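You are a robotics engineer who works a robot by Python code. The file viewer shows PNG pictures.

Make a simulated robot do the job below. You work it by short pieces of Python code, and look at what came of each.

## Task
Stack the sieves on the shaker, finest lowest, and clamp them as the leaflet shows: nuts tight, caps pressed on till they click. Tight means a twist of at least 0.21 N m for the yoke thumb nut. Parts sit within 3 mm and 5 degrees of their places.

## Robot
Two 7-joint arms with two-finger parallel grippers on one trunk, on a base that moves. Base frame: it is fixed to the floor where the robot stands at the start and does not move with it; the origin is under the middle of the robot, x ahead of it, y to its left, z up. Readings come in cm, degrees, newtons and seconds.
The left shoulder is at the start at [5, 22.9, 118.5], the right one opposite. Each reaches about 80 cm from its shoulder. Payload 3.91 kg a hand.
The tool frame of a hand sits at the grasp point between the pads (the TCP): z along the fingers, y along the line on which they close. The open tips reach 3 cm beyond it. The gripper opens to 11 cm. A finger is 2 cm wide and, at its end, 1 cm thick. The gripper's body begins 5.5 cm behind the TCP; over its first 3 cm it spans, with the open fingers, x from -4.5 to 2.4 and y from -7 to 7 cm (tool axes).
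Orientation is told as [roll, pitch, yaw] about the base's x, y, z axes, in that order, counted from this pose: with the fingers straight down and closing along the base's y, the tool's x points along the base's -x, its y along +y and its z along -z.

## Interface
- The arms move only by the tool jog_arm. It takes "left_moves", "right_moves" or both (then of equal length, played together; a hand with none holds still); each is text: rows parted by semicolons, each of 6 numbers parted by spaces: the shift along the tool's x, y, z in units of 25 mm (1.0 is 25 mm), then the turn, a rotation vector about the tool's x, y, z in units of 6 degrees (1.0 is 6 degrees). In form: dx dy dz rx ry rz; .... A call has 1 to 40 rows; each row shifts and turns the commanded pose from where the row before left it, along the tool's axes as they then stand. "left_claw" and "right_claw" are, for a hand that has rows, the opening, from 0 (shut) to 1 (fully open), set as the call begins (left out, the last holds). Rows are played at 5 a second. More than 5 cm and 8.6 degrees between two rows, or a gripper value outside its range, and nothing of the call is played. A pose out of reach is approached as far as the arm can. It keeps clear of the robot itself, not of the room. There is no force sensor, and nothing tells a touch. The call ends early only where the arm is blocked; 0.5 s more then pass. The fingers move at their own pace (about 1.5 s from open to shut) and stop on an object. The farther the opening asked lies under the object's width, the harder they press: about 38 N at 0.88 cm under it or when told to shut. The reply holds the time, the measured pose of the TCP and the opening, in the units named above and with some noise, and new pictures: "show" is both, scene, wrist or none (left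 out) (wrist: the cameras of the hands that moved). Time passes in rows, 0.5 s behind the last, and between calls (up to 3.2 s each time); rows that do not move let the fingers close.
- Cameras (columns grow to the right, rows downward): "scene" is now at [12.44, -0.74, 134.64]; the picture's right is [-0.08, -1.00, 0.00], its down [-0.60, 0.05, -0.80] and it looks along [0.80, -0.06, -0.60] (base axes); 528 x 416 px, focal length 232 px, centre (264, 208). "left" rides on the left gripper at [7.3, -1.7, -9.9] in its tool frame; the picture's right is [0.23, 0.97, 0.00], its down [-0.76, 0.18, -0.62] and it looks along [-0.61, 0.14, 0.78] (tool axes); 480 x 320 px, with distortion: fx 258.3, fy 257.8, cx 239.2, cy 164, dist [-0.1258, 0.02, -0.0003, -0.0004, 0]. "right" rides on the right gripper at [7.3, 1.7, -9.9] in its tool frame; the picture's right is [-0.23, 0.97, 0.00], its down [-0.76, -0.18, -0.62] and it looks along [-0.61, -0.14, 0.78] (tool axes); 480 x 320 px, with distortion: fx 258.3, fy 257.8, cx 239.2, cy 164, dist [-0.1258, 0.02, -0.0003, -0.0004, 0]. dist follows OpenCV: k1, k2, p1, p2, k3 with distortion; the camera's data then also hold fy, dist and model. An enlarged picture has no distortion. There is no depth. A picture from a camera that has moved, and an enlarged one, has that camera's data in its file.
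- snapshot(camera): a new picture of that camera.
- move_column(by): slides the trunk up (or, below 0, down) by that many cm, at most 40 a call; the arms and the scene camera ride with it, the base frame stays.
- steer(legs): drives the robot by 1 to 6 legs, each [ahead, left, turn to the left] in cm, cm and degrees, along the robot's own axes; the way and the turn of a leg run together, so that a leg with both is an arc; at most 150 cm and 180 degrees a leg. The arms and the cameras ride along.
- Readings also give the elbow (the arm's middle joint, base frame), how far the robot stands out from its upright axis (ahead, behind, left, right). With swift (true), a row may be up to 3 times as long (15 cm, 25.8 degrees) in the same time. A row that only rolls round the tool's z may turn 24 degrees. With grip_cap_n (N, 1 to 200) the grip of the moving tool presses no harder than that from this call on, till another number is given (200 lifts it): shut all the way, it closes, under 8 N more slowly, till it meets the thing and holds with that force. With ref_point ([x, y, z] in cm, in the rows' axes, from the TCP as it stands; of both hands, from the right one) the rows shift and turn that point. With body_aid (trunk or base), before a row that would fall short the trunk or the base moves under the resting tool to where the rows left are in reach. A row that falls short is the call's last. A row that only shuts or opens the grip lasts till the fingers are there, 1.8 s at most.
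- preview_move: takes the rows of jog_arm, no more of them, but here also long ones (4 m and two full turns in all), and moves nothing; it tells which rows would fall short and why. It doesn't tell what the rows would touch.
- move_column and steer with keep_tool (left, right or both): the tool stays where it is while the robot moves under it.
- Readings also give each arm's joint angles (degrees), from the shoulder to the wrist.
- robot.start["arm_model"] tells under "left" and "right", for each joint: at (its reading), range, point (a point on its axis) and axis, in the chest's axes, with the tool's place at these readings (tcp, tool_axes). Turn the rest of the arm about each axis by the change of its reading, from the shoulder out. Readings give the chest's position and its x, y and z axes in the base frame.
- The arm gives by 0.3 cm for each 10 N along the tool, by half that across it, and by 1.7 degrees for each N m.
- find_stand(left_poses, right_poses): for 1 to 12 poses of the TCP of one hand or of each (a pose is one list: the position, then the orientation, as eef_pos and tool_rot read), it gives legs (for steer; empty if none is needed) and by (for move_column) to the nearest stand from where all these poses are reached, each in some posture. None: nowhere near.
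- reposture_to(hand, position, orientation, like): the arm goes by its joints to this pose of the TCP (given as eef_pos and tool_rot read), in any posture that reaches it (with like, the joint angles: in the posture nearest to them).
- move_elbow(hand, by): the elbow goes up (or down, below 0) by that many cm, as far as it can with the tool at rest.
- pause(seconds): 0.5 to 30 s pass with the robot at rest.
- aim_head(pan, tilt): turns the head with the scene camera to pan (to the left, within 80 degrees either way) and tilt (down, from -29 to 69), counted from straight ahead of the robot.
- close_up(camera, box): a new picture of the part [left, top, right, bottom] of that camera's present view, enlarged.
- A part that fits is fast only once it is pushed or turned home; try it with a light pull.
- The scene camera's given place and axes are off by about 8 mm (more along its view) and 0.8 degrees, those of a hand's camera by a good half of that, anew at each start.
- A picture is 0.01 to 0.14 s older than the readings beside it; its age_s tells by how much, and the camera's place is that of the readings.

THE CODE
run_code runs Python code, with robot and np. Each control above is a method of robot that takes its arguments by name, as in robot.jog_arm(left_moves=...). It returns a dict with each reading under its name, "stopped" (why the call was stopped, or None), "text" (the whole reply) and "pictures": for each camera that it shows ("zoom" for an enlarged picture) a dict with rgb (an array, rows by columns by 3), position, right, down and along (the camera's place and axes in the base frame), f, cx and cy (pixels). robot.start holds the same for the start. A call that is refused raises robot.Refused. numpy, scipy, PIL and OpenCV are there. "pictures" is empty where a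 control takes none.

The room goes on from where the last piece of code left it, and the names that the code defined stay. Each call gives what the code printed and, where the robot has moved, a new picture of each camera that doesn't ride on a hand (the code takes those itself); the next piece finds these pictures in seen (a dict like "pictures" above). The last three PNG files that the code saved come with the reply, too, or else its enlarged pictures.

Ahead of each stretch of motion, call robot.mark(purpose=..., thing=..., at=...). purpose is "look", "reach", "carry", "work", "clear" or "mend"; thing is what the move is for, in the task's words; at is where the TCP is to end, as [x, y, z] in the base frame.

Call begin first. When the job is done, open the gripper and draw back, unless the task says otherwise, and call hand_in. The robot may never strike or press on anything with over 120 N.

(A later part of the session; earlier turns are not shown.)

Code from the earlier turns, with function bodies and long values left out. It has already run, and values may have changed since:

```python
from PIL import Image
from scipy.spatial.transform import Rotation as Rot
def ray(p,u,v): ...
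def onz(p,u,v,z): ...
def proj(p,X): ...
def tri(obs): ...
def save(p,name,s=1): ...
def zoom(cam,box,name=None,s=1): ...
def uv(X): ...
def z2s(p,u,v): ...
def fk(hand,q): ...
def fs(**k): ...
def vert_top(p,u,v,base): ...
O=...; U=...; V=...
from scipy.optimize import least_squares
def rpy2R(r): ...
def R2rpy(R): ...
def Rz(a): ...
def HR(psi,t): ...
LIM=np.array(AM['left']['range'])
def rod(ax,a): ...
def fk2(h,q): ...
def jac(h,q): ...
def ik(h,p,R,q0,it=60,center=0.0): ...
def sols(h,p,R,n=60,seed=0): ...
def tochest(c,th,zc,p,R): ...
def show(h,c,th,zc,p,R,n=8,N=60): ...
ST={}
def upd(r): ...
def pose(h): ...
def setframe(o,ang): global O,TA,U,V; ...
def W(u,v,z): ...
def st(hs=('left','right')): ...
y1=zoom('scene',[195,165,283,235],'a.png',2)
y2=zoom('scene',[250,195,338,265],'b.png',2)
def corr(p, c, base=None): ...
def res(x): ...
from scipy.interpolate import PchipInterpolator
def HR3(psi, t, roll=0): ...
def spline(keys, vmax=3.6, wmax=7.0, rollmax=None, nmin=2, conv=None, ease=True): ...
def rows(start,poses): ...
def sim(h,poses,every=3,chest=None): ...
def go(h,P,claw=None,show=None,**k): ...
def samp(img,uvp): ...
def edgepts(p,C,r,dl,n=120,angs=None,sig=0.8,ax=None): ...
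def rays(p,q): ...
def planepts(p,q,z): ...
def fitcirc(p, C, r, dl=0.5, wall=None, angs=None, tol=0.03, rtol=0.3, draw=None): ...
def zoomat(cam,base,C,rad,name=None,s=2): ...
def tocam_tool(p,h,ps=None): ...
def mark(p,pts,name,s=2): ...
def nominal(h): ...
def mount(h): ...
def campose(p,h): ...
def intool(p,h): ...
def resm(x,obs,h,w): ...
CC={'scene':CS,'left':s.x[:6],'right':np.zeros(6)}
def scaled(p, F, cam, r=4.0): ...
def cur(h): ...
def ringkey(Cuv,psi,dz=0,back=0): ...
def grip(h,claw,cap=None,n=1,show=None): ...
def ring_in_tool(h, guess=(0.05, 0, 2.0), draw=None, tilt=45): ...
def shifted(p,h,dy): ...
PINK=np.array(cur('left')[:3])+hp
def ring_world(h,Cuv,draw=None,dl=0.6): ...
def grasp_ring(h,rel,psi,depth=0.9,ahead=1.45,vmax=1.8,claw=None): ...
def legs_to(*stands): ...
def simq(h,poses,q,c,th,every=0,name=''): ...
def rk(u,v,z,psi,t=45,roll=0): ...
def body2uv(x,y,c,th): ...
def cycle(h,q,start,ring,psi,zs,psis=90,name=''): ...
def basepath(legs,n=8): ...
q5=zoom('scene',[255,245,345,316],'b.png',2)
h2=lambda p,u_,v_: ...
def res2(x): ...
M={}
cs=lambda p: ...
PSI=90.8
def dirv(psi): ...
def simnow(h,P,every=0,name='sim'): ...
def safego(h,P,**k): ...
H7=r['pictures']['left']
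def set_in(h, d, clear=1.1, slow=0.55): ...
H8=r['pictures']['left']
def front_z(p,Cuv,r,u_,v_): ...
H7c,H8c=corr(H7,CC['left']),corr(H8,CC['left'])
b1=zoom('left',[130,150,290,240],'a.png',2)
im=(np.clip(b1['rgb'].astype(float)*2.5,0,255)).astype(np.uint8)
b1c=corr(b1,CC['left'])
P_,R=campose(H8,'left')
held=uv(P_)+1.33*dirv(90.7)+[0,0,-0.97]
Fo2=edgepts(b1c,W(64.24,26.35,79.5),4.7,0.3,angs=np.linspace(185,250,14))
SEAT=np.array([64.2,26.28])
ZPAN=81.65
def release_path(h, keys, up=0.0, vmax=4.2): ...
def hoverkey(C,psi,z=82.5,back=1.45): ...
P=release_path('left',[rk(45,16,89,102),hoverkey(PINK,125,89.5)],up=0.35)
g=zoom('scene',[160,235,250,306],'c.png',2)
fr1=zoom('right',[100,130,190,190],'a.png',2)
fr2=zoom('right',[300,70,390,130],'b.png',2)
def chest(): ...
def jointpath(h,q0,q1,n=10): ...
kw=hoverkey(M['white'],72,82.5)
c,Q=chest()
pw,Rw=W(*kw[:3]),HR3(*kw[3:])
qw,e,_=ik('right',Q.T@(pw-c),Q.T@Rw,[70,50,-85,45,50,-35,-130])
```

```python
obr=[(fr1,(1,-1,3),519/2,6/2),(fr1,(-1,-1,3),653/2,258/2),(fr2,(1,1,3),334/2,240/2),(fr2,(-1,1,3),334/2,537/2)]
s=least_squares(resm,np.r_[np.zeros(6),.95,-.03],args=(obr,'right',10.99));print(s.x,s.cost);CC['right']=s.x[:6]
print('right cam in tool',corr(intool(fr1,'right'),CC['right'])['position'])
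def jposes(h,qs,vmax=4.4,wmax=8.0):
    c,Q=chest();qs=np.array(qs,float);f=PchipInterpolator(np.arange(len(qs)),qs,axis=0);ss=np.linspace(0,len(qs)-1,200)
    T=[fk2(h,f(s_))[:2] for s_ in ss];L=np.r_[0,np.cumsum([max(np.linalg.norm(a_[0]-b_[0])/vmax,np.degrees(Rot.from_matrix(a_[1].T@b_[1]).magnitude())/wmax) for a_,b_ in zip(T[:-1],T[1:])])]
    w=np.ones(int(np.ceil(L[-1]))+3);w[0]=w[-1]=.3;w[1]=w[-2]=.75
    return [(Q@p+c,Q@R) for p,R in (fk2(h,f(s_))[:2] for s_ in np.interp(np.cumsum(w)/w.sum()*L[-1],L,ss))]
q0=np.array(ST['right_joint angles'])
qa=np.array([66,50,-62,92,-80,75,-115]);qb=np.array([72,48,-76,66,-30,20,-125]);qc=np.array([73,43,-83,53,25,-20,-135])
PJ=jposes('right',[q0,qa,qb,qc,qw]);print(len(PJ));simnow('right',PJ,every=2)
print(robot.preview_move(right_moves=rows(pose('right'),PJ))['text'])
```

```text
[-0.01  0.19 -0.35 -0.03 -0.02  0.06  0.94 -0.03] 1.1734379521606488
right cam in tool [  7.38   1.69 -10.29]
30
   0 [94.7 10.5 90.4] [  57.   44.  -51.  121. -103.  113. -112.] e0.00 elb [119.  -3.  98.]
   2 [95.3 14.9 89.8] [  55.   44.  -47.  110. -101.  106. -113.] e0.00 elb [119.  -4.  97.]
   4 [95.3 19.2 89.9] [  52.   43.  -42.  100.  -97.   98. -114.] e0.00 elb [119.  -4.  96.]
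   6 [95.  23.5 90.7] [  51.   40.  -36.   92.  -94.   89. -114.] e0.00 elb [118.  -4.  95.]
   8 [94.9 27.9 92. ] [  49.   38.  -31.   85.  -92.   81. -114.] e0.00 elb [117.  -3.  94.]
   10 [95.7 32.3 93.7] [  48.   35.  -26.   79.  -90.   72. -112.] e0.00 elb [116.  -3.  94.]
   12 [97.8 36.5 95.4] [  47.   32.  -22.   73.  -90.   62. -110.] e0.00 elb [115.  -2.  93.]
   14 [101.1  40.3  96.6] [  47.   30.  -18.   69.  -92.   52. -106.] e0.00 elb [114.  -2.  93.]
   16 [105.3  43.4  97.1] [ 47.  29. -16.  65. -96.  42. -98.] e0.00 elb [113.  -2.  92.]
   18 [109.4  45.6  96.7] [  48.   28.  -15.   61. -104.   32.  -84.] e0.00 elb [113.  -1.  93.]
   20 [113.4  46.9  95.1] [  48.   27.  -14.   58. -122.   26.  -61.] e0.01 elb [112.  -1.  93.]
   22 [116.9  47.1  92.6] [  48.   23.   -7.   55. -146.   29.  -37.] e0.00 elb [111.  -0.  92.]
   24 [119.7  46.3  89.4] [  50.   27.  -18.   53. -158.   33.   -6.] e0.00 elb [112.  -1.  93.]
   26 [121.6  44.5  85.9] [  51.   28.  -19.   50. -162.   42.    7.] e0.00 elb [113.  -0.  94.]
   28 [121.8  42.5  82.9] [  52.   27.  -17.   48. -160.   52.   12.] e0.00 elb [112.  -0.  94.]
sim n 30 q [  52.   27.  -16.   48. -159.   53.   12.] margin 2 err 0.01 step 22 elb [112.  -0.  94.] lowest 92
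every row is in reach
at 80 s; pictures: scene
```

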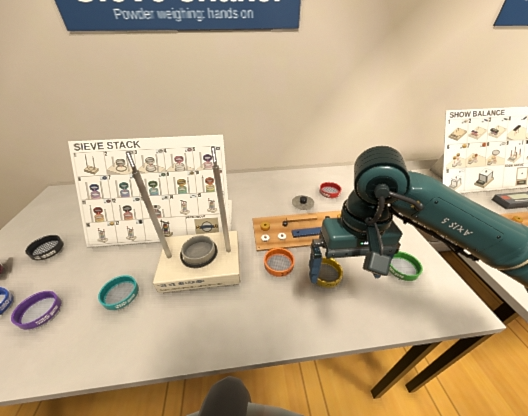

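```python
def simm(h,poses,q,cb=None,th=None):
    if cb is None: c,Q=chest()
    else: Q=Rz(th+TA);c=W(*cb)
    mm=99;em=0;dq=0;low=999
    for p,R in poses:
        q0=np.array(q,float);q,e,pts=ik(h,Q.T@(p-c),Q.T@R,q0,it=25);mm=min(mm,np.minimum(q-LIM[:,0],LIM[:,1]-q).min());em=max(em,e);dq=max(dq,abs(q-q0).max());low=min(low,(Q@pts[3]+c)[2])
    return q,mm,em,dq,low
def cyc(h,q,start,C,psi,zs,psis=90.8,mid=None):
    hv=hoverkey(C,psi);gk=hoverkey(C,psi,77.2);A_=rk(64.2,19.3,zs+2.2,psis);pl=rk(64.2,24.8,zs,psis);out=rk(64.2,18.3,zs+4,psis)
    P=spline([start]+([mid] if mid else [])+[hv,gk],vmax=4.2,wmax=8)+spline([gk,hoverkey(C,psi,82),rk(75,17,max(zs+3,85),psis),A_,pl,out],vmax=4.2)
    return simm(h,P,q),out
q=np.array(ST['right_joint angles'],float)
for psi in (60,72,85,100):
    st0=cur('right')[:3]+[88.3,0,-180];mid=[106,25,88,(88+psi)/2,25,-90]
    (qq,mm,em,dq,low),out=cyc('right',q,st0,M['white'],psi,84.7,mid=mid);print('white',psi,qq.round(0),'%.0f %.2f %.0f %.0f'%(mm,em,dq,low))
    if psi==85:qn=qq
for nm,zs in (('green',94.7),('yellow',96.7),('orange',98.7)):
    best=None
    for psi in (30,50,70,90,110,130):
        (qq,mm,em,dq,low),o_=cyc('right',qn,out,M[nm],psi,zs);print(nm,psi,qq.round(0),'%.0f %.2f %.0f %.0f'%(mm,em,dq,low))
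        if best is None or mm-10*em>best[0]: best=(mm-10*em,qq)
    qn=best[1];out=o_
```

```text
white 60 [  63.   -6.  -80.   95. -163.  101.   82.] 0 0.02 14 89
white 72 [  63.   -6.  -80.   95. -163.  101.   82.] 0 0.01 13 86
white 85 [  63.   -6.  -80.   95. -162.  101.   82.] 0 0.01 15 86
white 100 [  63.   -6.  -80.   95. -162.  101.   82.] 1 0.02 20 86
green 30 [  78.   -7.  -76.   96. -148.  107.   83.] 1 0.02 9 94
green 50 [  78.   -7.  -76.   96. -147.  107.   84.] 1 0.02 9 95
green 70 [  72.   -9.  -71.   96. -155.  110.   78.] 0 0.02 11 95
green 90 [  78.   -7.  -75.   96. -148.  107.   83.] 2 0.00 9 95
green 110 [  79.   -7.  -77.   96. -146.  107.   84.] 2 0.02 17 95
green 130 [  81.   -7.  -78.   96. -144.  105.   86.] 2 0.02 24 96
yellow 30 [ 102.   -5.  -92.   96. -123.   93.   98.] 1 0.02 12 102
yellow 50 [  92.   -6.  -83.   96. -133.  101.   92.] 1 0.02 8 98
yellow 70 [  93.   -5.  -85.   96. -132.  100.   93.] 0 0.01 12 98
yellow 90 [ 112.   -6. -101.   96. -114.   83.  104.] 0 0.75 45 99
yellow 110 [  83.   -7.  -76.   96. -142.  107.   85.] 4 0.00 11 99
yellow 130 [  83.   -7.  -76.   96. -143.  107.   85.] 5 0.02 14 101
orange 30 [ 101.   -5.  -88.   95. -123.   96.   95.] 1 0.02 10 101
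orange 50 [  89.   -7.  -78.   95. -136.  105.   87.] 0 0.02 9 96
orange 70 [  86.   -7.  -75.   95. -140.  107.   85.] 0 0.02 9 95
orange 90 [  92.   -6.  -80.   95. -133.  103.   90.] 1 0.00 10 97
orange 110 [  85.   -7.  -74.   95. -140.  108.   84.] 3 0.00 10 95
orange 130 [  85.   -8.  -74.   95. -141.  108.   84.] 4 0.01 11 96
at 80 s; pictures: none, as the robot has not moved
```

```python
for psis in (90.8,100):
    qn=qw;out=kw
    (qn,mm,em,dq,low),out=cyc('right',qw,hoverkey(M['white'],72,83),M['white'],72,84.7,psis);print('white',qn.round(0),'%.0f %.2f %.0f %.0f'%(mm,em,dq,low))
    for nm,zs,psi in (('green',94.7,75),('yellow',96.7,95),('orange',98.7,100)):
        (qn,mm,em,dq,low),out=cyc('right',qn,out,M[nm],psi,zs,psis);print(nm,qn.round(0),'%.0f %.2f %.0f %.0f'%(mm,em,dq,low))
st0=cur('right')[:3]+[88.3,0,-180]
P1=spline([st0,[112,24,89,70,8,-180]],vmax=4.4);q1_=simnow('right',P1)
jointpath('right',q1_,qw)
```

```text
white [ 73.  -5. -89.  95.  28. -97. -88.] 17 0.02 13 100
green [  87.   -6.  -83.   96.   42. -102.  -89.] 8 0.02 9 100
yellow [  89.   -6.  -81.   96.   44. -103.  -90.] 11 0.00 8 100
orange [  92.   -6.  -80.   95.   47. -103.  -90.] 10 0.00 9 98
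white [ 73.  -1. -89.  99.  29. -91. -95.] 20 0.02 13 100
green [ 87.  -2. -83. 100.  43. -95. -96.] 8 0.02 8 100
yellow [ 89.  -2. -81. 100.  45. -96. -96.] 11 0.02 8 100
orange [ 92.  -2. -80.  99.  49. -96. -97.] 18 0.00 9 98
sim n 8 q [  59.   52.  -49.   89. -115.  100. -135.] margin 2 err 0.00 step 6 elb [122.  -5. 100.] lowest 98
0.0 tcp [112.  24.  89.] cam [109.  15.  98.] wrist [111.  22. 108.] elb [122.  -5. 100.]
0.1 tcp [106.  26.  88.] cam [106.  17.  97.] wrist [111.  23. 106.] elb [122.  -5. 101.]
0.2 tcp [101.  28.  90.] cam [103.  19.  98.] wrist [112.  24. 105.] elb [121.  -4. 101.]
0.3 tcp [97. 31. 93.] cam [101.  21. 100.] wrist [112.  25. 103.] elb [121.  -4. 101.]
0.4 tcp [97. 35. 96.] cam [101.  24. 102.] wrist [113.  26. 102.] elb [121.  -3. 101.]
0.5 tcp [99. 39. 98.] cam [102.  28. 104.] wrist [113.  27. 100.] elb [120.  -2. 101.]
0.6 tcp [104.  44.  98.] cam [104.  32. 105.] wrist [114.  27.  99.] elb [120.  -2. 102.]
0.7 tcp [109.  46.  96.] cam [108.  36. 104.] wrist [115.  28.  98.] elb [119.  -1. 102.]
0.8 tcp [115.  47.  92.] cam [113.  39. 102.] wrist [115.  29.  97.] elb [119.  -1. 102.]
0.9 tcp [119.  46.  87.] cam [117.  41.  99.] wrist [116.  29.  96.] elb [118.  -0. 102.]
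1.0 tcp [122.  42.  83.] cam [121.  41.  95.] wrist [117.  29.  96.] elb [118.   0. 103.]
at 80 s; pictures: none, as the robot has not moved
```

```python
r=safego('right',P1,claw=0.9)
kw=hoverkey(M['white'],72,84.5);pw,Rw=W(*kw[:3]),HR3(*kw[3:]);c,Q=chest()
qw,e,_=ik('right',Q.T@(pw-c),Q.T@Rw,qw)
r=upd(robot.reposture_to(hand='right',position=[float(x) for x in pw],orientation=[float(x) for x in R2rpy(Rw)],like=[float(x) for x in qw]));st(('right',))
save(robot.snapshot(camera='right')['pictures']['right'],'a.png',2)
Cw,rel=ring_world('right',M['white'],draw='b.png')
```

```text
sim n 8 q [  59.   52.  -49.   89. -115.  100. -135.] margin 2 err 0.00 step 6 elb [122.  -5. 100.] lowest 98
err [-0.03 -0.05 -0.18] 0.3 deg
right uvz [111.97  23.95  88.82] psi 71.4 tilt 7.8 w 9.85 q [66.9, 55.6, -60.6, 89.3, -108.8, 94.2, -133.1] elb [123.  -6. 103.]
base [ 75.13 -27.15 109.58] th 88.3 t 82.2
right uvz [121.68  42.16  84.36] psi 72.1 tilt 45.0 w 9.85 q [73.2, 42.6, -80.3, 50.2, 56.1, -41.1, -142.8] elb [118.  -0. 103.]
base [ 75.22 -27.19 109.74] th 88.3 t 86.4
ring [122.08  44.08  76.22] rel tcp [ 0.55  1.83 -8.18] n 185 rms 0.020
at 86 s; pictures: scene, a.png, b.png
```

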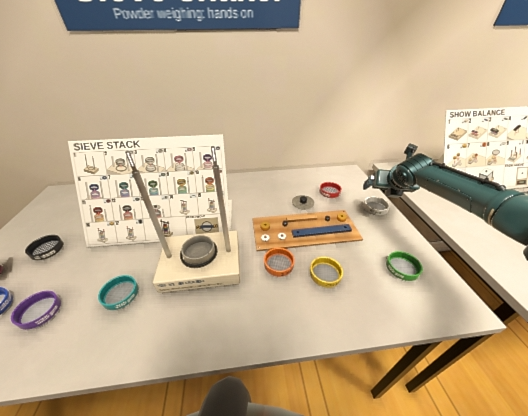

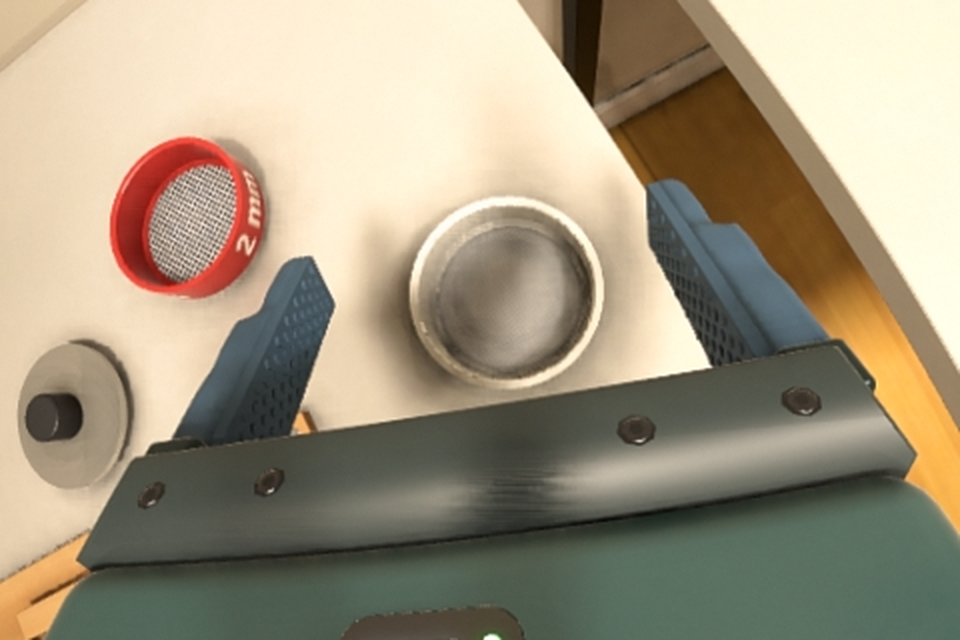

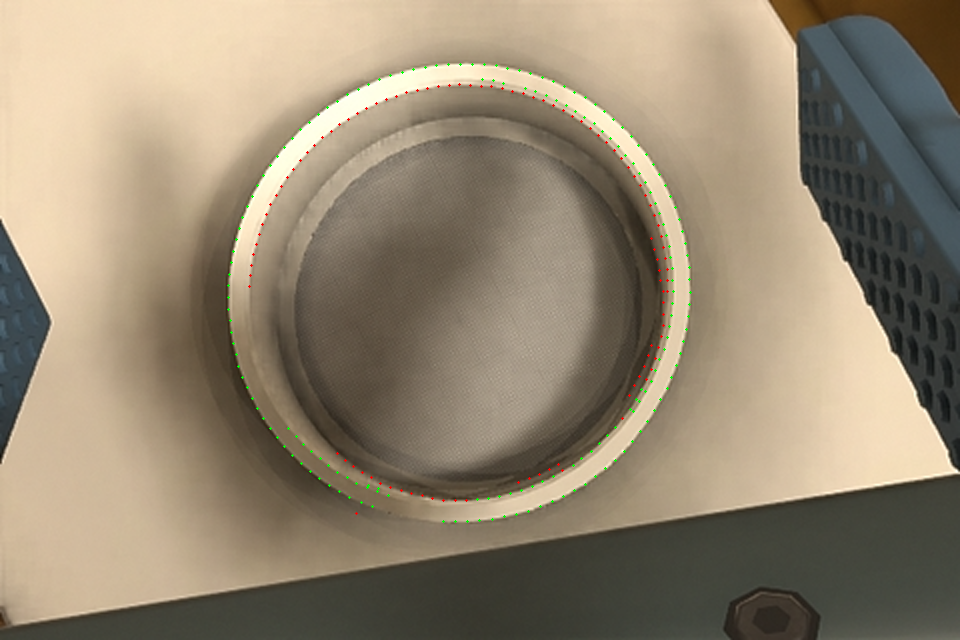

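```python
T1=zoom('scene',[245,175,370,273],'c.png',2)
RODS=[np.array([56.75,26.15]),np.array([71.6,26.38])]
def handpts(h,w,ring=True):
    s_=1 if h=='left' else -1;P=[]
    for y in(-1,1):
        for x in(-1,1):
            for z in(3,0,-3,-5.5): P+= [[x,y*(w/2+(1.0 if z>0 else 1.5)),z],[x,y*w/2,z]]
    for x in(-2.4,2.4):
        for y in np.linspace(-6.6,6.6,7):
            for z in(-5.5,-8,-10.5): P.append([x,y,z])
    for y in(-1.5,1.5): P+=[[-4.5,y,-5.5],[-4.5,y,-8.5]]
    for d in [(a_,b_,c_) for a_ in(-1.7,2.2) for b_ in(-2,2) for c_ in(-2.5,1)]: P.append(np.array([7.3,-1.7*s_,-9.9])+d)
    for a_ in np.linspace(0,6.28,10,endpoint=False): P+=[[4.2*np.cos(a_),4.2*np.sin(a_),-12],[5.5*np.cos(a_),5.5*np.sin(a_),-19]]
    if ring:
        for a_ in np.linspace(0,6.28,20,endpoint=False): P.append(HR(0,45).T@[1.4+4*np.cos(a_),4*np.sin(a_),-1.5])
    return np.array(P,float)
def clearance(h,P,w,ring=True,ztop=107.4):
    pts=handpts(h,w,ring);best=(99,);PP=[pose(h)]+list(P)
    for i in range(len(PP)-1):
        for f_ in(0.5,1):
            p=PP[i][0]*(1-f_)+PP[i+1][0]*f_;X=pts@PP[i+1][1].T+p;Y=np.stack([(X-O)@U,(X-O)@V],1)
            for r_ in RODS:
                d=np.hypot(np.linalg.norm(Y-r_,axis=1),np.maximum(0,X[:,2]-ztop))-0.6
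                if d.min()<best[0]: best=(round(d.min(),1),i,pts[d.argmin()].round(1))
    return best
def pick_ring(h,rel,psi,depth=0.97):
    grasp_ring(h,rel,psi,depth=depth)
    hp=ring_in_tool(h,guess=(0.35,0,1.7));assert abs(hp[1])<0.55 and -1.2<hp[2]<-0.75 and 0.9<hp[0]<2.0,hp
    grip(h,0.62);assert 7.6<ST[h+'_width']<8.0
def carry_ring(h,ztop,mids=(),psis=PSI):
    k=cur(h);zf=ztop+3.0;s_=-1 if h=='left' else 1
    d=dirv(psis);A_=np.r_[SEAT,zf+2.0]-(1.42+5.6)*d
    keys=[k,[k[0],k[1],k[2]+2.5]+k[3:]]+list(mids)+[rk(SEAT[0]+s_*8,16.8,zf+2.6,psis),rk(*A_,psis)]
    P=spline(keys,vmax=4.0);cl=clearance(h,P,7.8);print('rod clearance',cl);assert cl[0]>0.9
    r=safego(h,P);assert 7.6<ST[h+'_width']<8.0
pick_ring('right',rel,72)
robot.mark(purpose='carry',thing='white 45 um sieve onto the pan',at=list(W(64.2,24.9,84.65)))
carry_ring('right',ZPAN,mids=[rk(114,34,84,76),rk(92,19,86.5,86)],psis=96)
save(robot.snapshot(camera='right')['pictures']['right'],'a.png',2)
hp=ring_in_tool('right',guess=(0.35,0,1.7),draw='b.png')
```

```text
err [0.02 0.03 0.05] 0.5 deg
right uvz [121.81  42.64  77.2 ] psi 72.2 tilt 45.2 w 9.85 q [67.1, 34.9, -79.5, 35.8, 58.3, -31.3, -148.5] elb [115.   1.  99.]
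base [ 75.23 -27.19 109.74] th 88.3 t 88.3
held: ahead/left/up [ 1.39  0.01 -1.01] n 157 rms 0.017
width 7.83 t 89.0
rod clearance (np.float64(3.3), 17, array([2.6, 1.2, 4.7]))
sim n 20 q [ 68.  -1. -87.  95.  23. -92. -95.] margin 17 err 0.02 step 16 elb [96.  6. 98.] lowest 98
err [-0.05  0.11  0.13] 0.1 deg
right uvz [64.89 19.41 86.78] psi 95.9 tilt 45.0 w 7.83 q [69.7, -1.5, -88.1, 95.0, 25.1, -91.3, -94.5] elb [96.  6. 99.]
base [ 75.18 -27.11 109.55] th 88.3 t 93.4
held: ahead/left/up [ 1.75  0.22 -2.46] n 127 rms 0.015
at 93 s; pictures: scene, c.png, a.png, b.png
```

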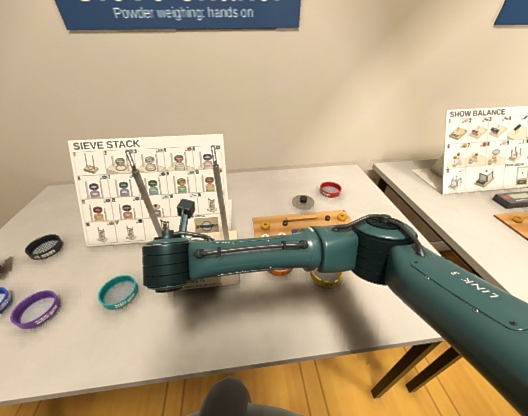

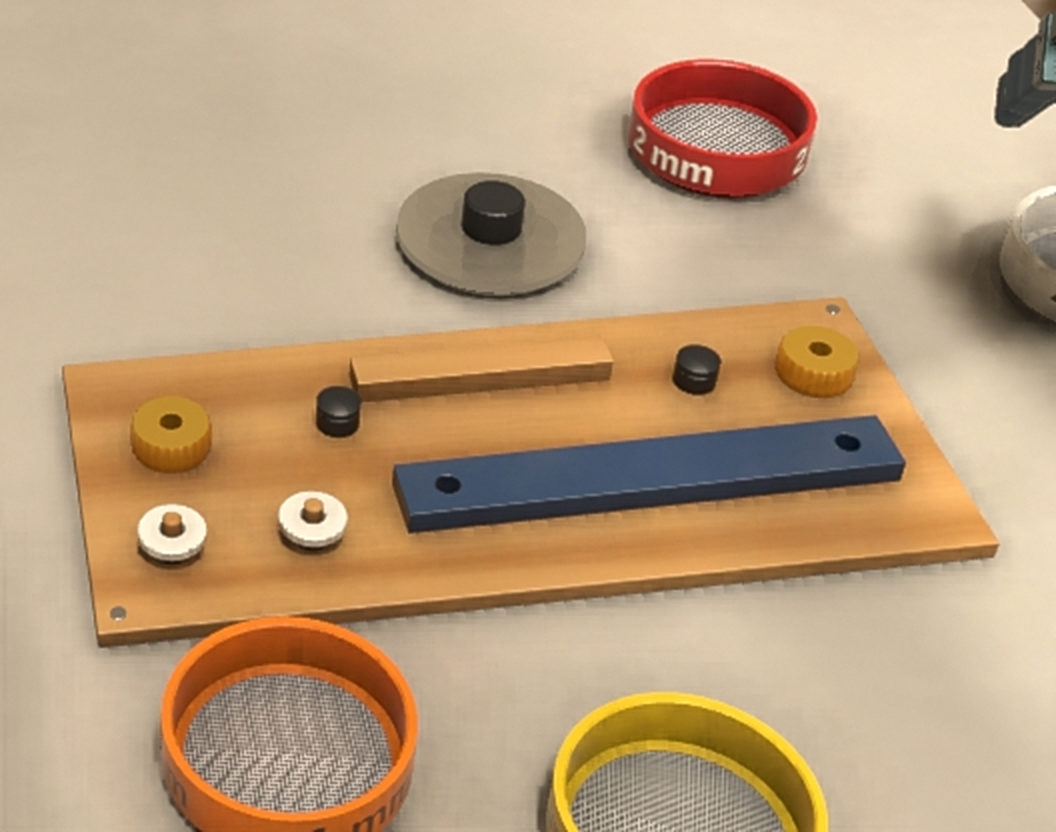

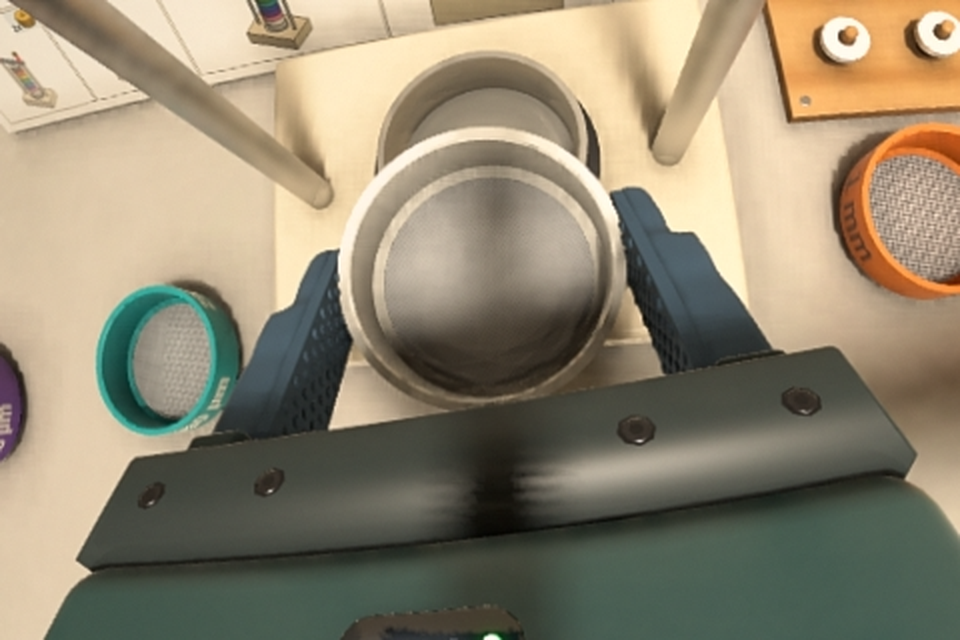

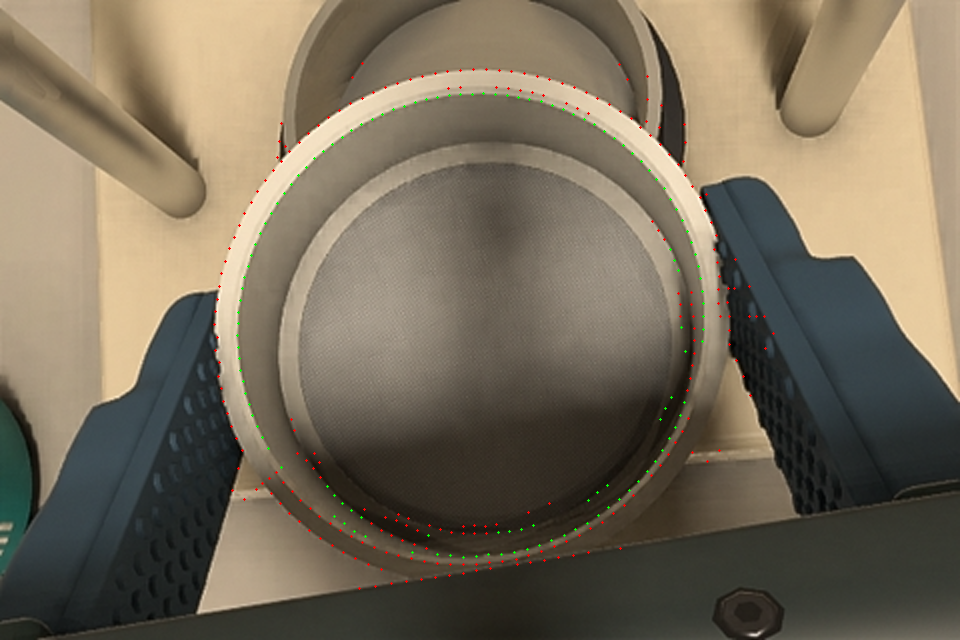

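```python
def levelled(p,h,tilt=45):
    R=HR3(0,tilt);q=corr(intool(p,h),CC[h]);q['position']=R@q['position']
    for k in('right','down','along'): q[k]=R@q[k]
    return q
def unit(p,F,r): o=p['position'];return o+(F[0]-o)*r/F[1]
def ring_in_tool(h,guess=(0.35,0,1.7),draw=None,tilt=45,base=None):
    base=base or robot.snapshot(camera=h)['pictures'][h];C=HR3(0,tilt)@np.array(guess)
    Z=levelled(zoomat(h,levelled(base,h),C,5.0),h);F=fitcirc(Z,C,4.0,0.5,wall=0.3,rtol=.16)
    C=unit(Z,F,4.0);F=fitcirc(Z,C,4.0,0.13,draw=draw,rtol=.06,tol=.02);C=unit(Z,F,4.0)
    ring_in_tool.last=(Z,C);o=np.array([C@U,C@V,C[2]]);print('held: ahead/left/up',o,'n',F[2]['n'],'rms %.3f'%F[2]['rms']);return o
hp=ring_in_tool('right',draw='a.png')
def target_rel(h,ztop,draw=None,angs=(-2,182)):
    # centre of the top ring of the stack relative to the TCP (u,v,z), from one hand picture
    base=robot.snapshot(camera=h)['pictures'][h];P_,R=campose(base,h);C=W(*SEAT,ztop);psi=cur(h)[3]
    Z=corr(zoomat(h,corr(base,CC[h]),C+dirv(psi+TA)*0.8,4.7),CC[h]);an=np.linspace(*angs,100)+psi-90
    F=fitcirc(Z,C,4.0,0.42,wall=0.3,angs=an,rtol=.12)
    F=fitcirc(Z,F[0],F[1],0.12,angs=an,rtol=.05,tol=.02,draw=draw);C2=unit(Z,F,4.0)
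    print('target at given z',uv(F[0]),'r %.3f'%F[1],'by size',uv(C2),'n',F[2]['n'],'rms %.3f'%F[2]['rms'],'tcp',uv(P_))
    return uv(C2)-uv(P_),R
tr,Rc=target_rel('right',ZPAN,draw='b.png');print(tr)
def seat_shift(h,hp,tr,Rc,pitch=2.0,press=0.08):
    held=Rc@HR3(0,45).T@(U*hp[0]+V*hp[1]+[0,0,hp[2]]);held=np.array([held@U,held@V,held[2]]);d=tr+[0,0,pitch-press]-held;print('shift',d);return d
d=seat_shift('right',hp,tr,Rc)
```

```text
held: ahead/left/up [ 1.4   0.04 -1.04] n 115 rms 0.011
target at given z [64.52 26.11 81.65] r 3.897 by size [64.46 26.33 81.19] n 107 rms 0.010 tcp [64.95 19.36 86.68]
[-0.49  6.98 -5.49]
shift [-0.3   5.59 -2.52]
at 93 s; pictures: a.png, b.png
```

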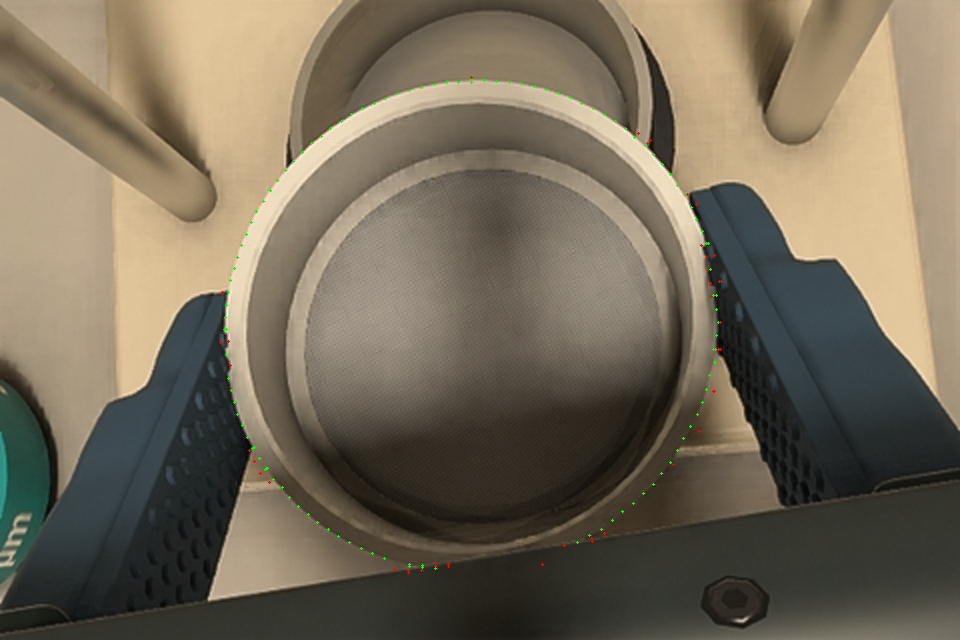

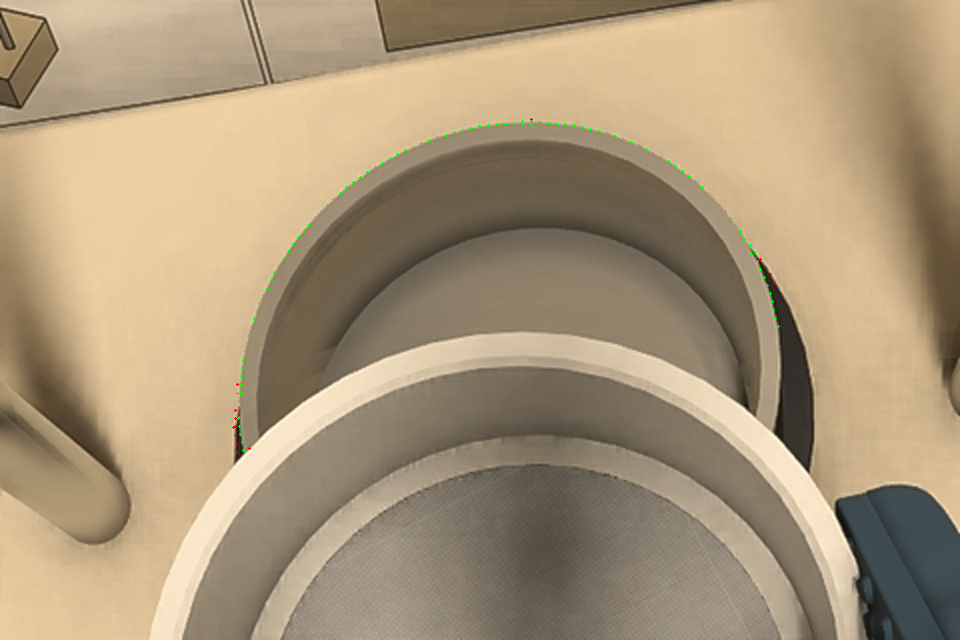

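```python
Ct,_=ring_world('right',M['teal'],draw='a.png')
B=robot.snapshot(camera='right')['pictures']['right'];Bc=corr(B,CC['right']);ft=[]
for r_,an in zip(RODS,((-120,30),(180,330))):
    Zf=corr(zoomat('right',Bc,W(*r_,78.92),1.5),CC['right']);F=fitcirc(Zf,W(*r_,78.92),0.62,0.35,angs=np.linspace(*an,50),tol=.015,rtol=.06,draw='b.png');print(uv(F[0]),F[1],F[2]['n']);ft.append(F[0])
print(np.linalg.norm(ft[0]-ft[1]),uv((ft[0]+ft[1])/2))
Zq=corr(zoom('right',[170,15,320,115]),CC['right'])
for r_,z_,an in((4.0,81.65,(5,195)),(3.7,81.65,(5,195)),(3.65,79.2,(50,140))):
    F=fitcirc(Zq,W(64.5,26.1,z_),r_-0.1,0.13,angs=np.linspace(*an,100),tol=.015,rtol=.15,draw='c.png' if r_==4 else None);print(r_,uv(F[0]),F[1],F[2]['n'],F[2]['rms'])
print({k:v for k,v in Zq.items() if k!='rgb'})
```

```text
ring [45.71 19.65 76.23] rel tcp [-19.24   0.29 -10.45] n 181 rms 0.019
[57.02 26.12 78.92] 0.64595399001722 51
[71.81 26.28 78.92] 0.6461182686270431 50
14.786417615462078 [64.41 26.2  78.92]
4.0 [64.52 26.1  81.65] 3.8981194963258274 112 0.009607034225836806
3.7 [64.53 26.1  81.65] 3.632586162727775 106 0.009203052326068719
3.65 [64.45 26.18 79.2 ] 3.3880573654679584 62 0.014661508027942215
{'position': array([123.49, -49.52,  99.18]), 'right': array([ 0.96, -0.23, -0.16]), 'down': array([-0.25, -0.96, -0.1 ]), 'along': array([-0.13,  0.13, -0.98]), 'f': 759.0, 'cx': 221.2, 'cy': 464.7, 'age_s': 0.069}
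at 93 s; pictures: a.png, b.png, c.png
```

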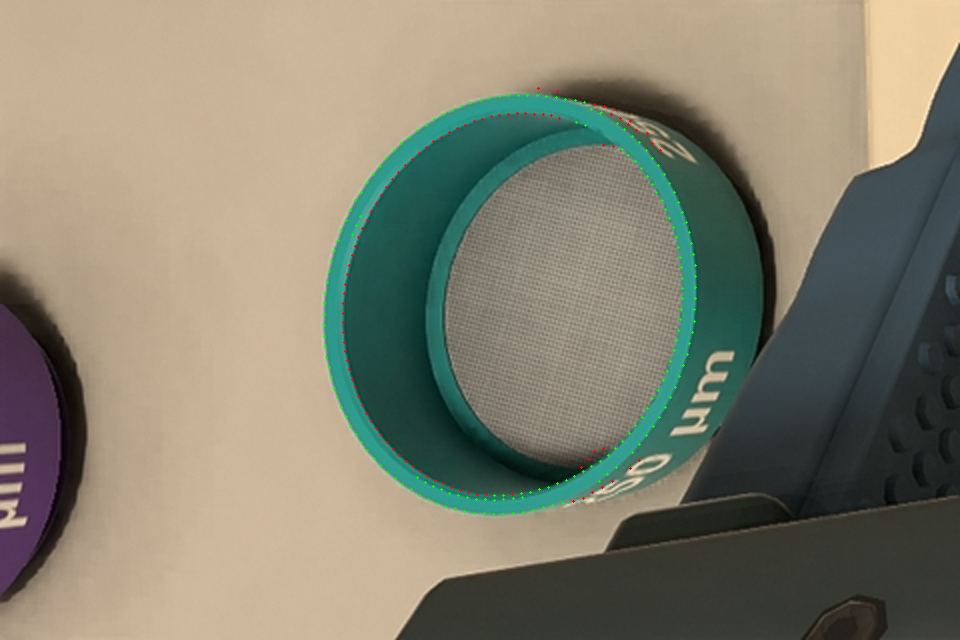

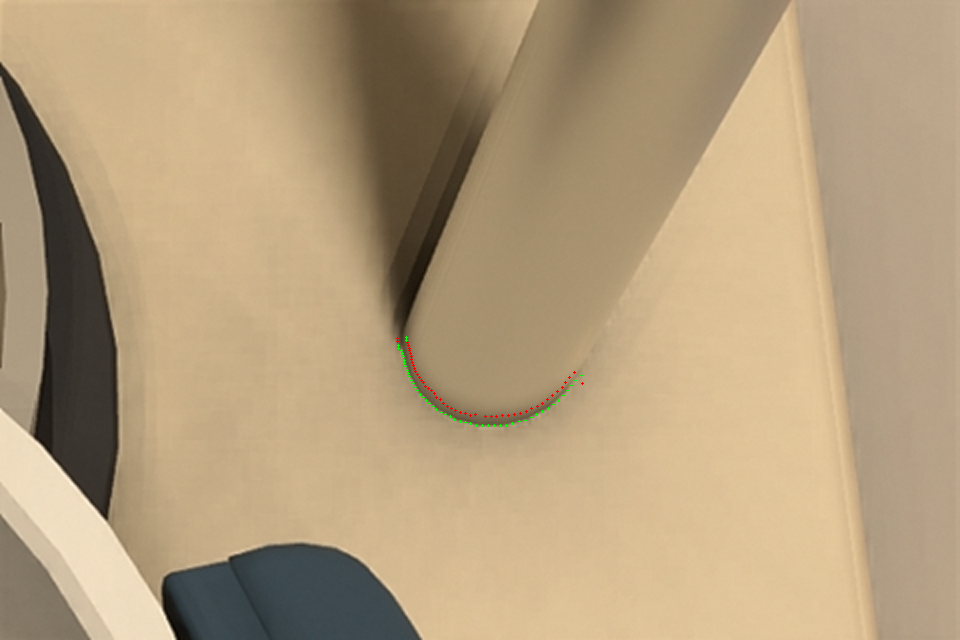

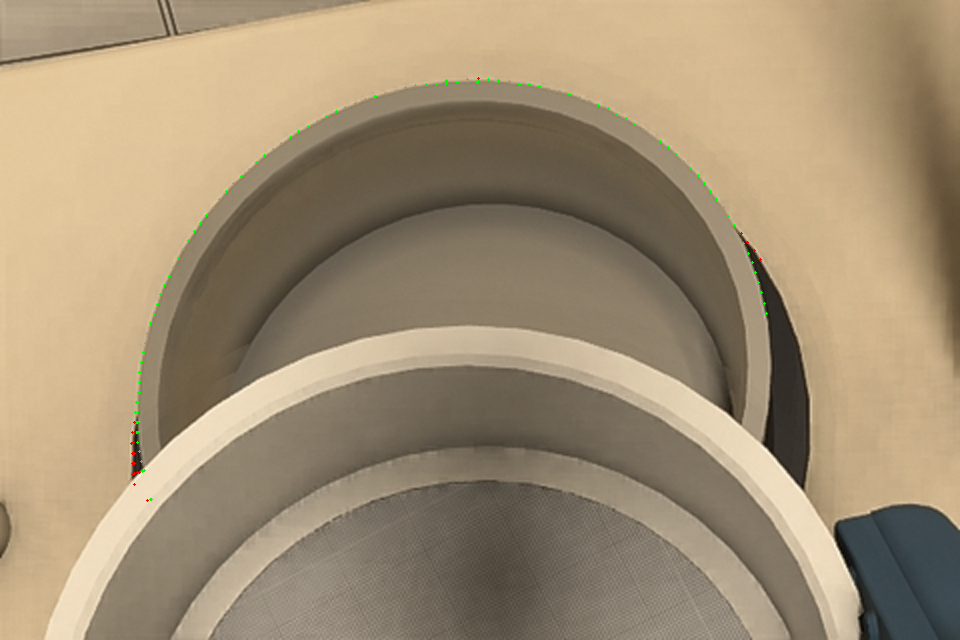

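```python
gc=cs(g)
F=fitcirc(gc,W(64.1,26.2,81.4),4.0,0.5,wall=0.28,rtol=.15,draw='a.png');print(uv(F[0]),F[1],F[2]['n'],'by size',uv(unit(gc,F,4.0)))
o=gc['position'];Xs=tri([(gc,*proj(gc,F[0])),(Zq,*proj(Zq,W(64.52,26.1,81.65)))]);print('tri',uv(Xs[0]),Xs[1])
# rod foot from both cameras
print(uv(tri([h2(gc,804,183),(Zf,*proj(Zf,ft[1]))])[0]))
Cn_=uv(F[0]);print('front rim',front_z(gc,Cn_,4,400/2,285/2),'wall meets seat',front_z(gc,Cn_,4,415/2,349/2),'seat top/bottom',front_z(gc,Cn_,4.72,418/2,369/2),front_z(gc,Cn_,4.72,422/2,390/2))
```

```text
[64.16 26.24 81.4 ] 3.9886921614623767 188 by size [64.13 26.36 81.28]
tri [64.38 26.05 81.66] [0.15157069771618986, 0.15157069771618584]
[71.67 26.11 79.15]
front rim 81.4125625389665 wall meets seat 79.35045520490317 seat top/bottom 79.62515588801325 78.93421224459185
at 93 s; pictures: a.png
```

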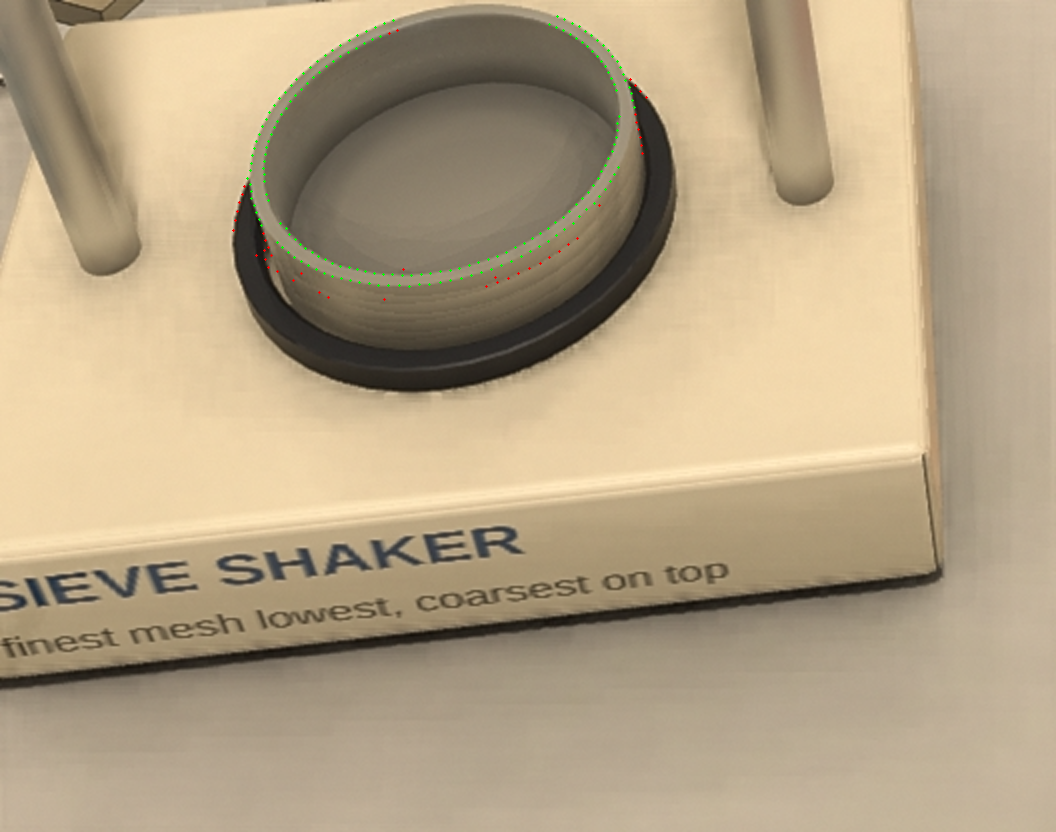

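```python
ZPAN=81.23;SEAT=np.array([64.3,26.3]);RODS=[np.array([56.8,26.2]),np.array([71.8,26.4])]
CMD={}
def seat_ring(h,d):
    P=set_in(h,d);cl=clearance(h,P,9.4);print('rod clearance',cl);assert cl[0]>0.3
    r=safego(h,P,show='wrist');CMD[h]=P[-1];p,R=pose(h)
    e=uv(p)-uv(P[-1][0]);b_=r['pictures'][h];print('by cam',uv(campose(b_,h)[0]));return e,b_
e,B=seat_ring('right',[-0.3,5.58,-2.5]);save(B,'a.png',2)
hp2=ring_in_tool('right',draw='b.png',base=B)
```

```text
rod clearance (np.float64(0.5), 4, array([1. , 6.2, 0. ]))
sim n 9 q [ 69.  -3. -89.  82.  25. -81. -99.] margin 20 err 0.01 step 4 elb [96.  6. 99.] lowest 99
err [-0.1   0.12  0.16] 0.1 deg
right uvz [64.49 25.11 84.44] psi 96.0 tilt 45.0 w 7.83 q [69.4, -2.8, -88.2, 82.0, 25.0, -80.6, -99.3] elb [96.  6. 98.]
base [ 75.18 -27.11 109.55] th 88.3 t 95.5
by cam [64.62 25.14 84.35]
held: ahead/left/up [ 1.39  0.04 -1.03] n 116 rms 0.012
at 96 s; pictures: scene, a.png, b.png
```

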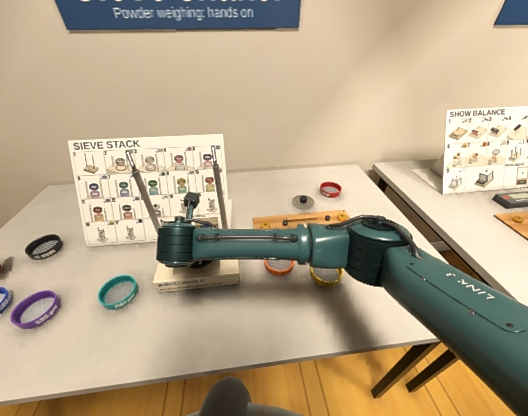

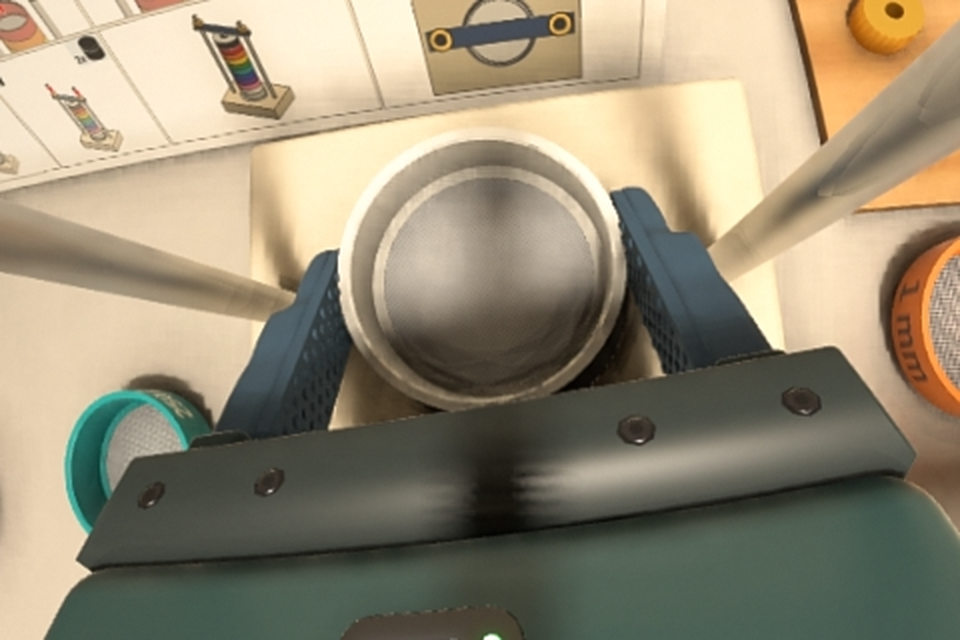

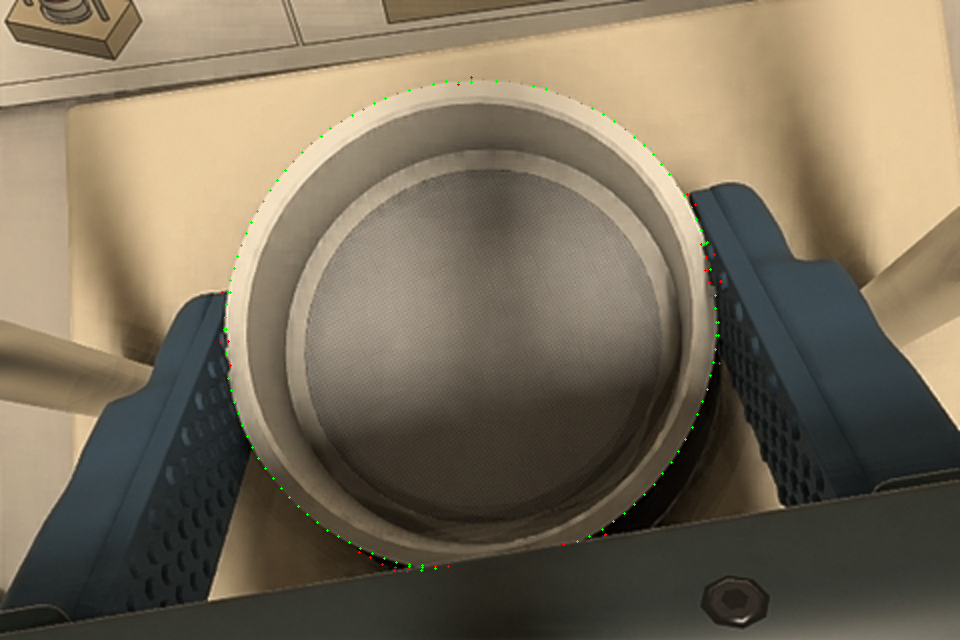

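```python
def go(h,P,claw=None,show=None,start=None,**k):
    a={h+'_moves':rows(start or pose(h),P)}
    if claw is not None: a[h+'_claw']=claw
    if show: a['show']=show
    r=upd(robot.jog_arm(**a,**k));p,R=pose(h);CMD[h]=P[-1]
    print('err',(uv(p)-uv(P[-1][0])).round(2),'%.1f deg'%np.degrees(Rot.from_matrix(R.T@P[-1][1]).magnitude()));st((h,));return r
def leave(h,keys,thing,claw=0.82):
    robot.mark(purpose='clear',thing=thing,at=list(W(*keys[-1][:3])))
    P=release_path(h,keys);cl=clearance(h,P,9.0,ring=False);print('rod clearance',cl);assert cl[0]>0.3
    safego(h,P,claw=claw,start=CMD[h])
def stack_view(z,name='c.png'):
    base=robot.snapshot(camera='scene')['pictures']['scene'];q=proj(cs(base),W(*SEAT,z-2));p=zoom('scene',[q[0]-44,q[1]-35,q[0]+44,q[1]+35],name,2);pc=cs(p)
    F=fitcirc(pc,W(SEAT[0]-.15,SEAT[1],z),4.0,0.4,wall=0.28,rtol=.12);print('scene: top ring',uv(F[0]),'r %.3f'%F[1],'n',F[2]['n'],'by size',uv(unit(pc,F,4.0)));return p
leave('right',[rk(76,15.5,88,92),rk(100,15,85,85),hoverkey(M['green'],75)],'white 45 um sieve')
g=stack_view(83.25)
Cp,rel=ring_world('left',PINK,draw='a.png')
```

```text
rod clearance (np.float64(0.8), 0, array([1., 6., 0.]))
sim n 19 q [  63.   83.  -89.  120.   25.  -50. -101.] margin 8 err 0.00 step 9 elb [129. -19. 107.] lowest 99
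err [-0.12 -0.08 -0.19] 0.4 deg
right uvz [116.44  17.24  82.31] psi 74.8 tilt 44.6 w 9.03 q [60.2, 83.3, -86.0, 120.6, 26.1, -50.6, -101.8] elb [129. -19. 107.]
base [ 75.17 -27.1  109.55] th 88.3 t 99.8
scene: top ring [64.1  26.46 83.25] r 4.005 n 171 by size [64.12 26.41 83.3 ]
ring [ 7.94 29.18 76.1 ] rel tcp [-1.01  1.34 -5.73] n 142 rms 0.013
at 100 s; pictures: scene, c.png, a.png
```

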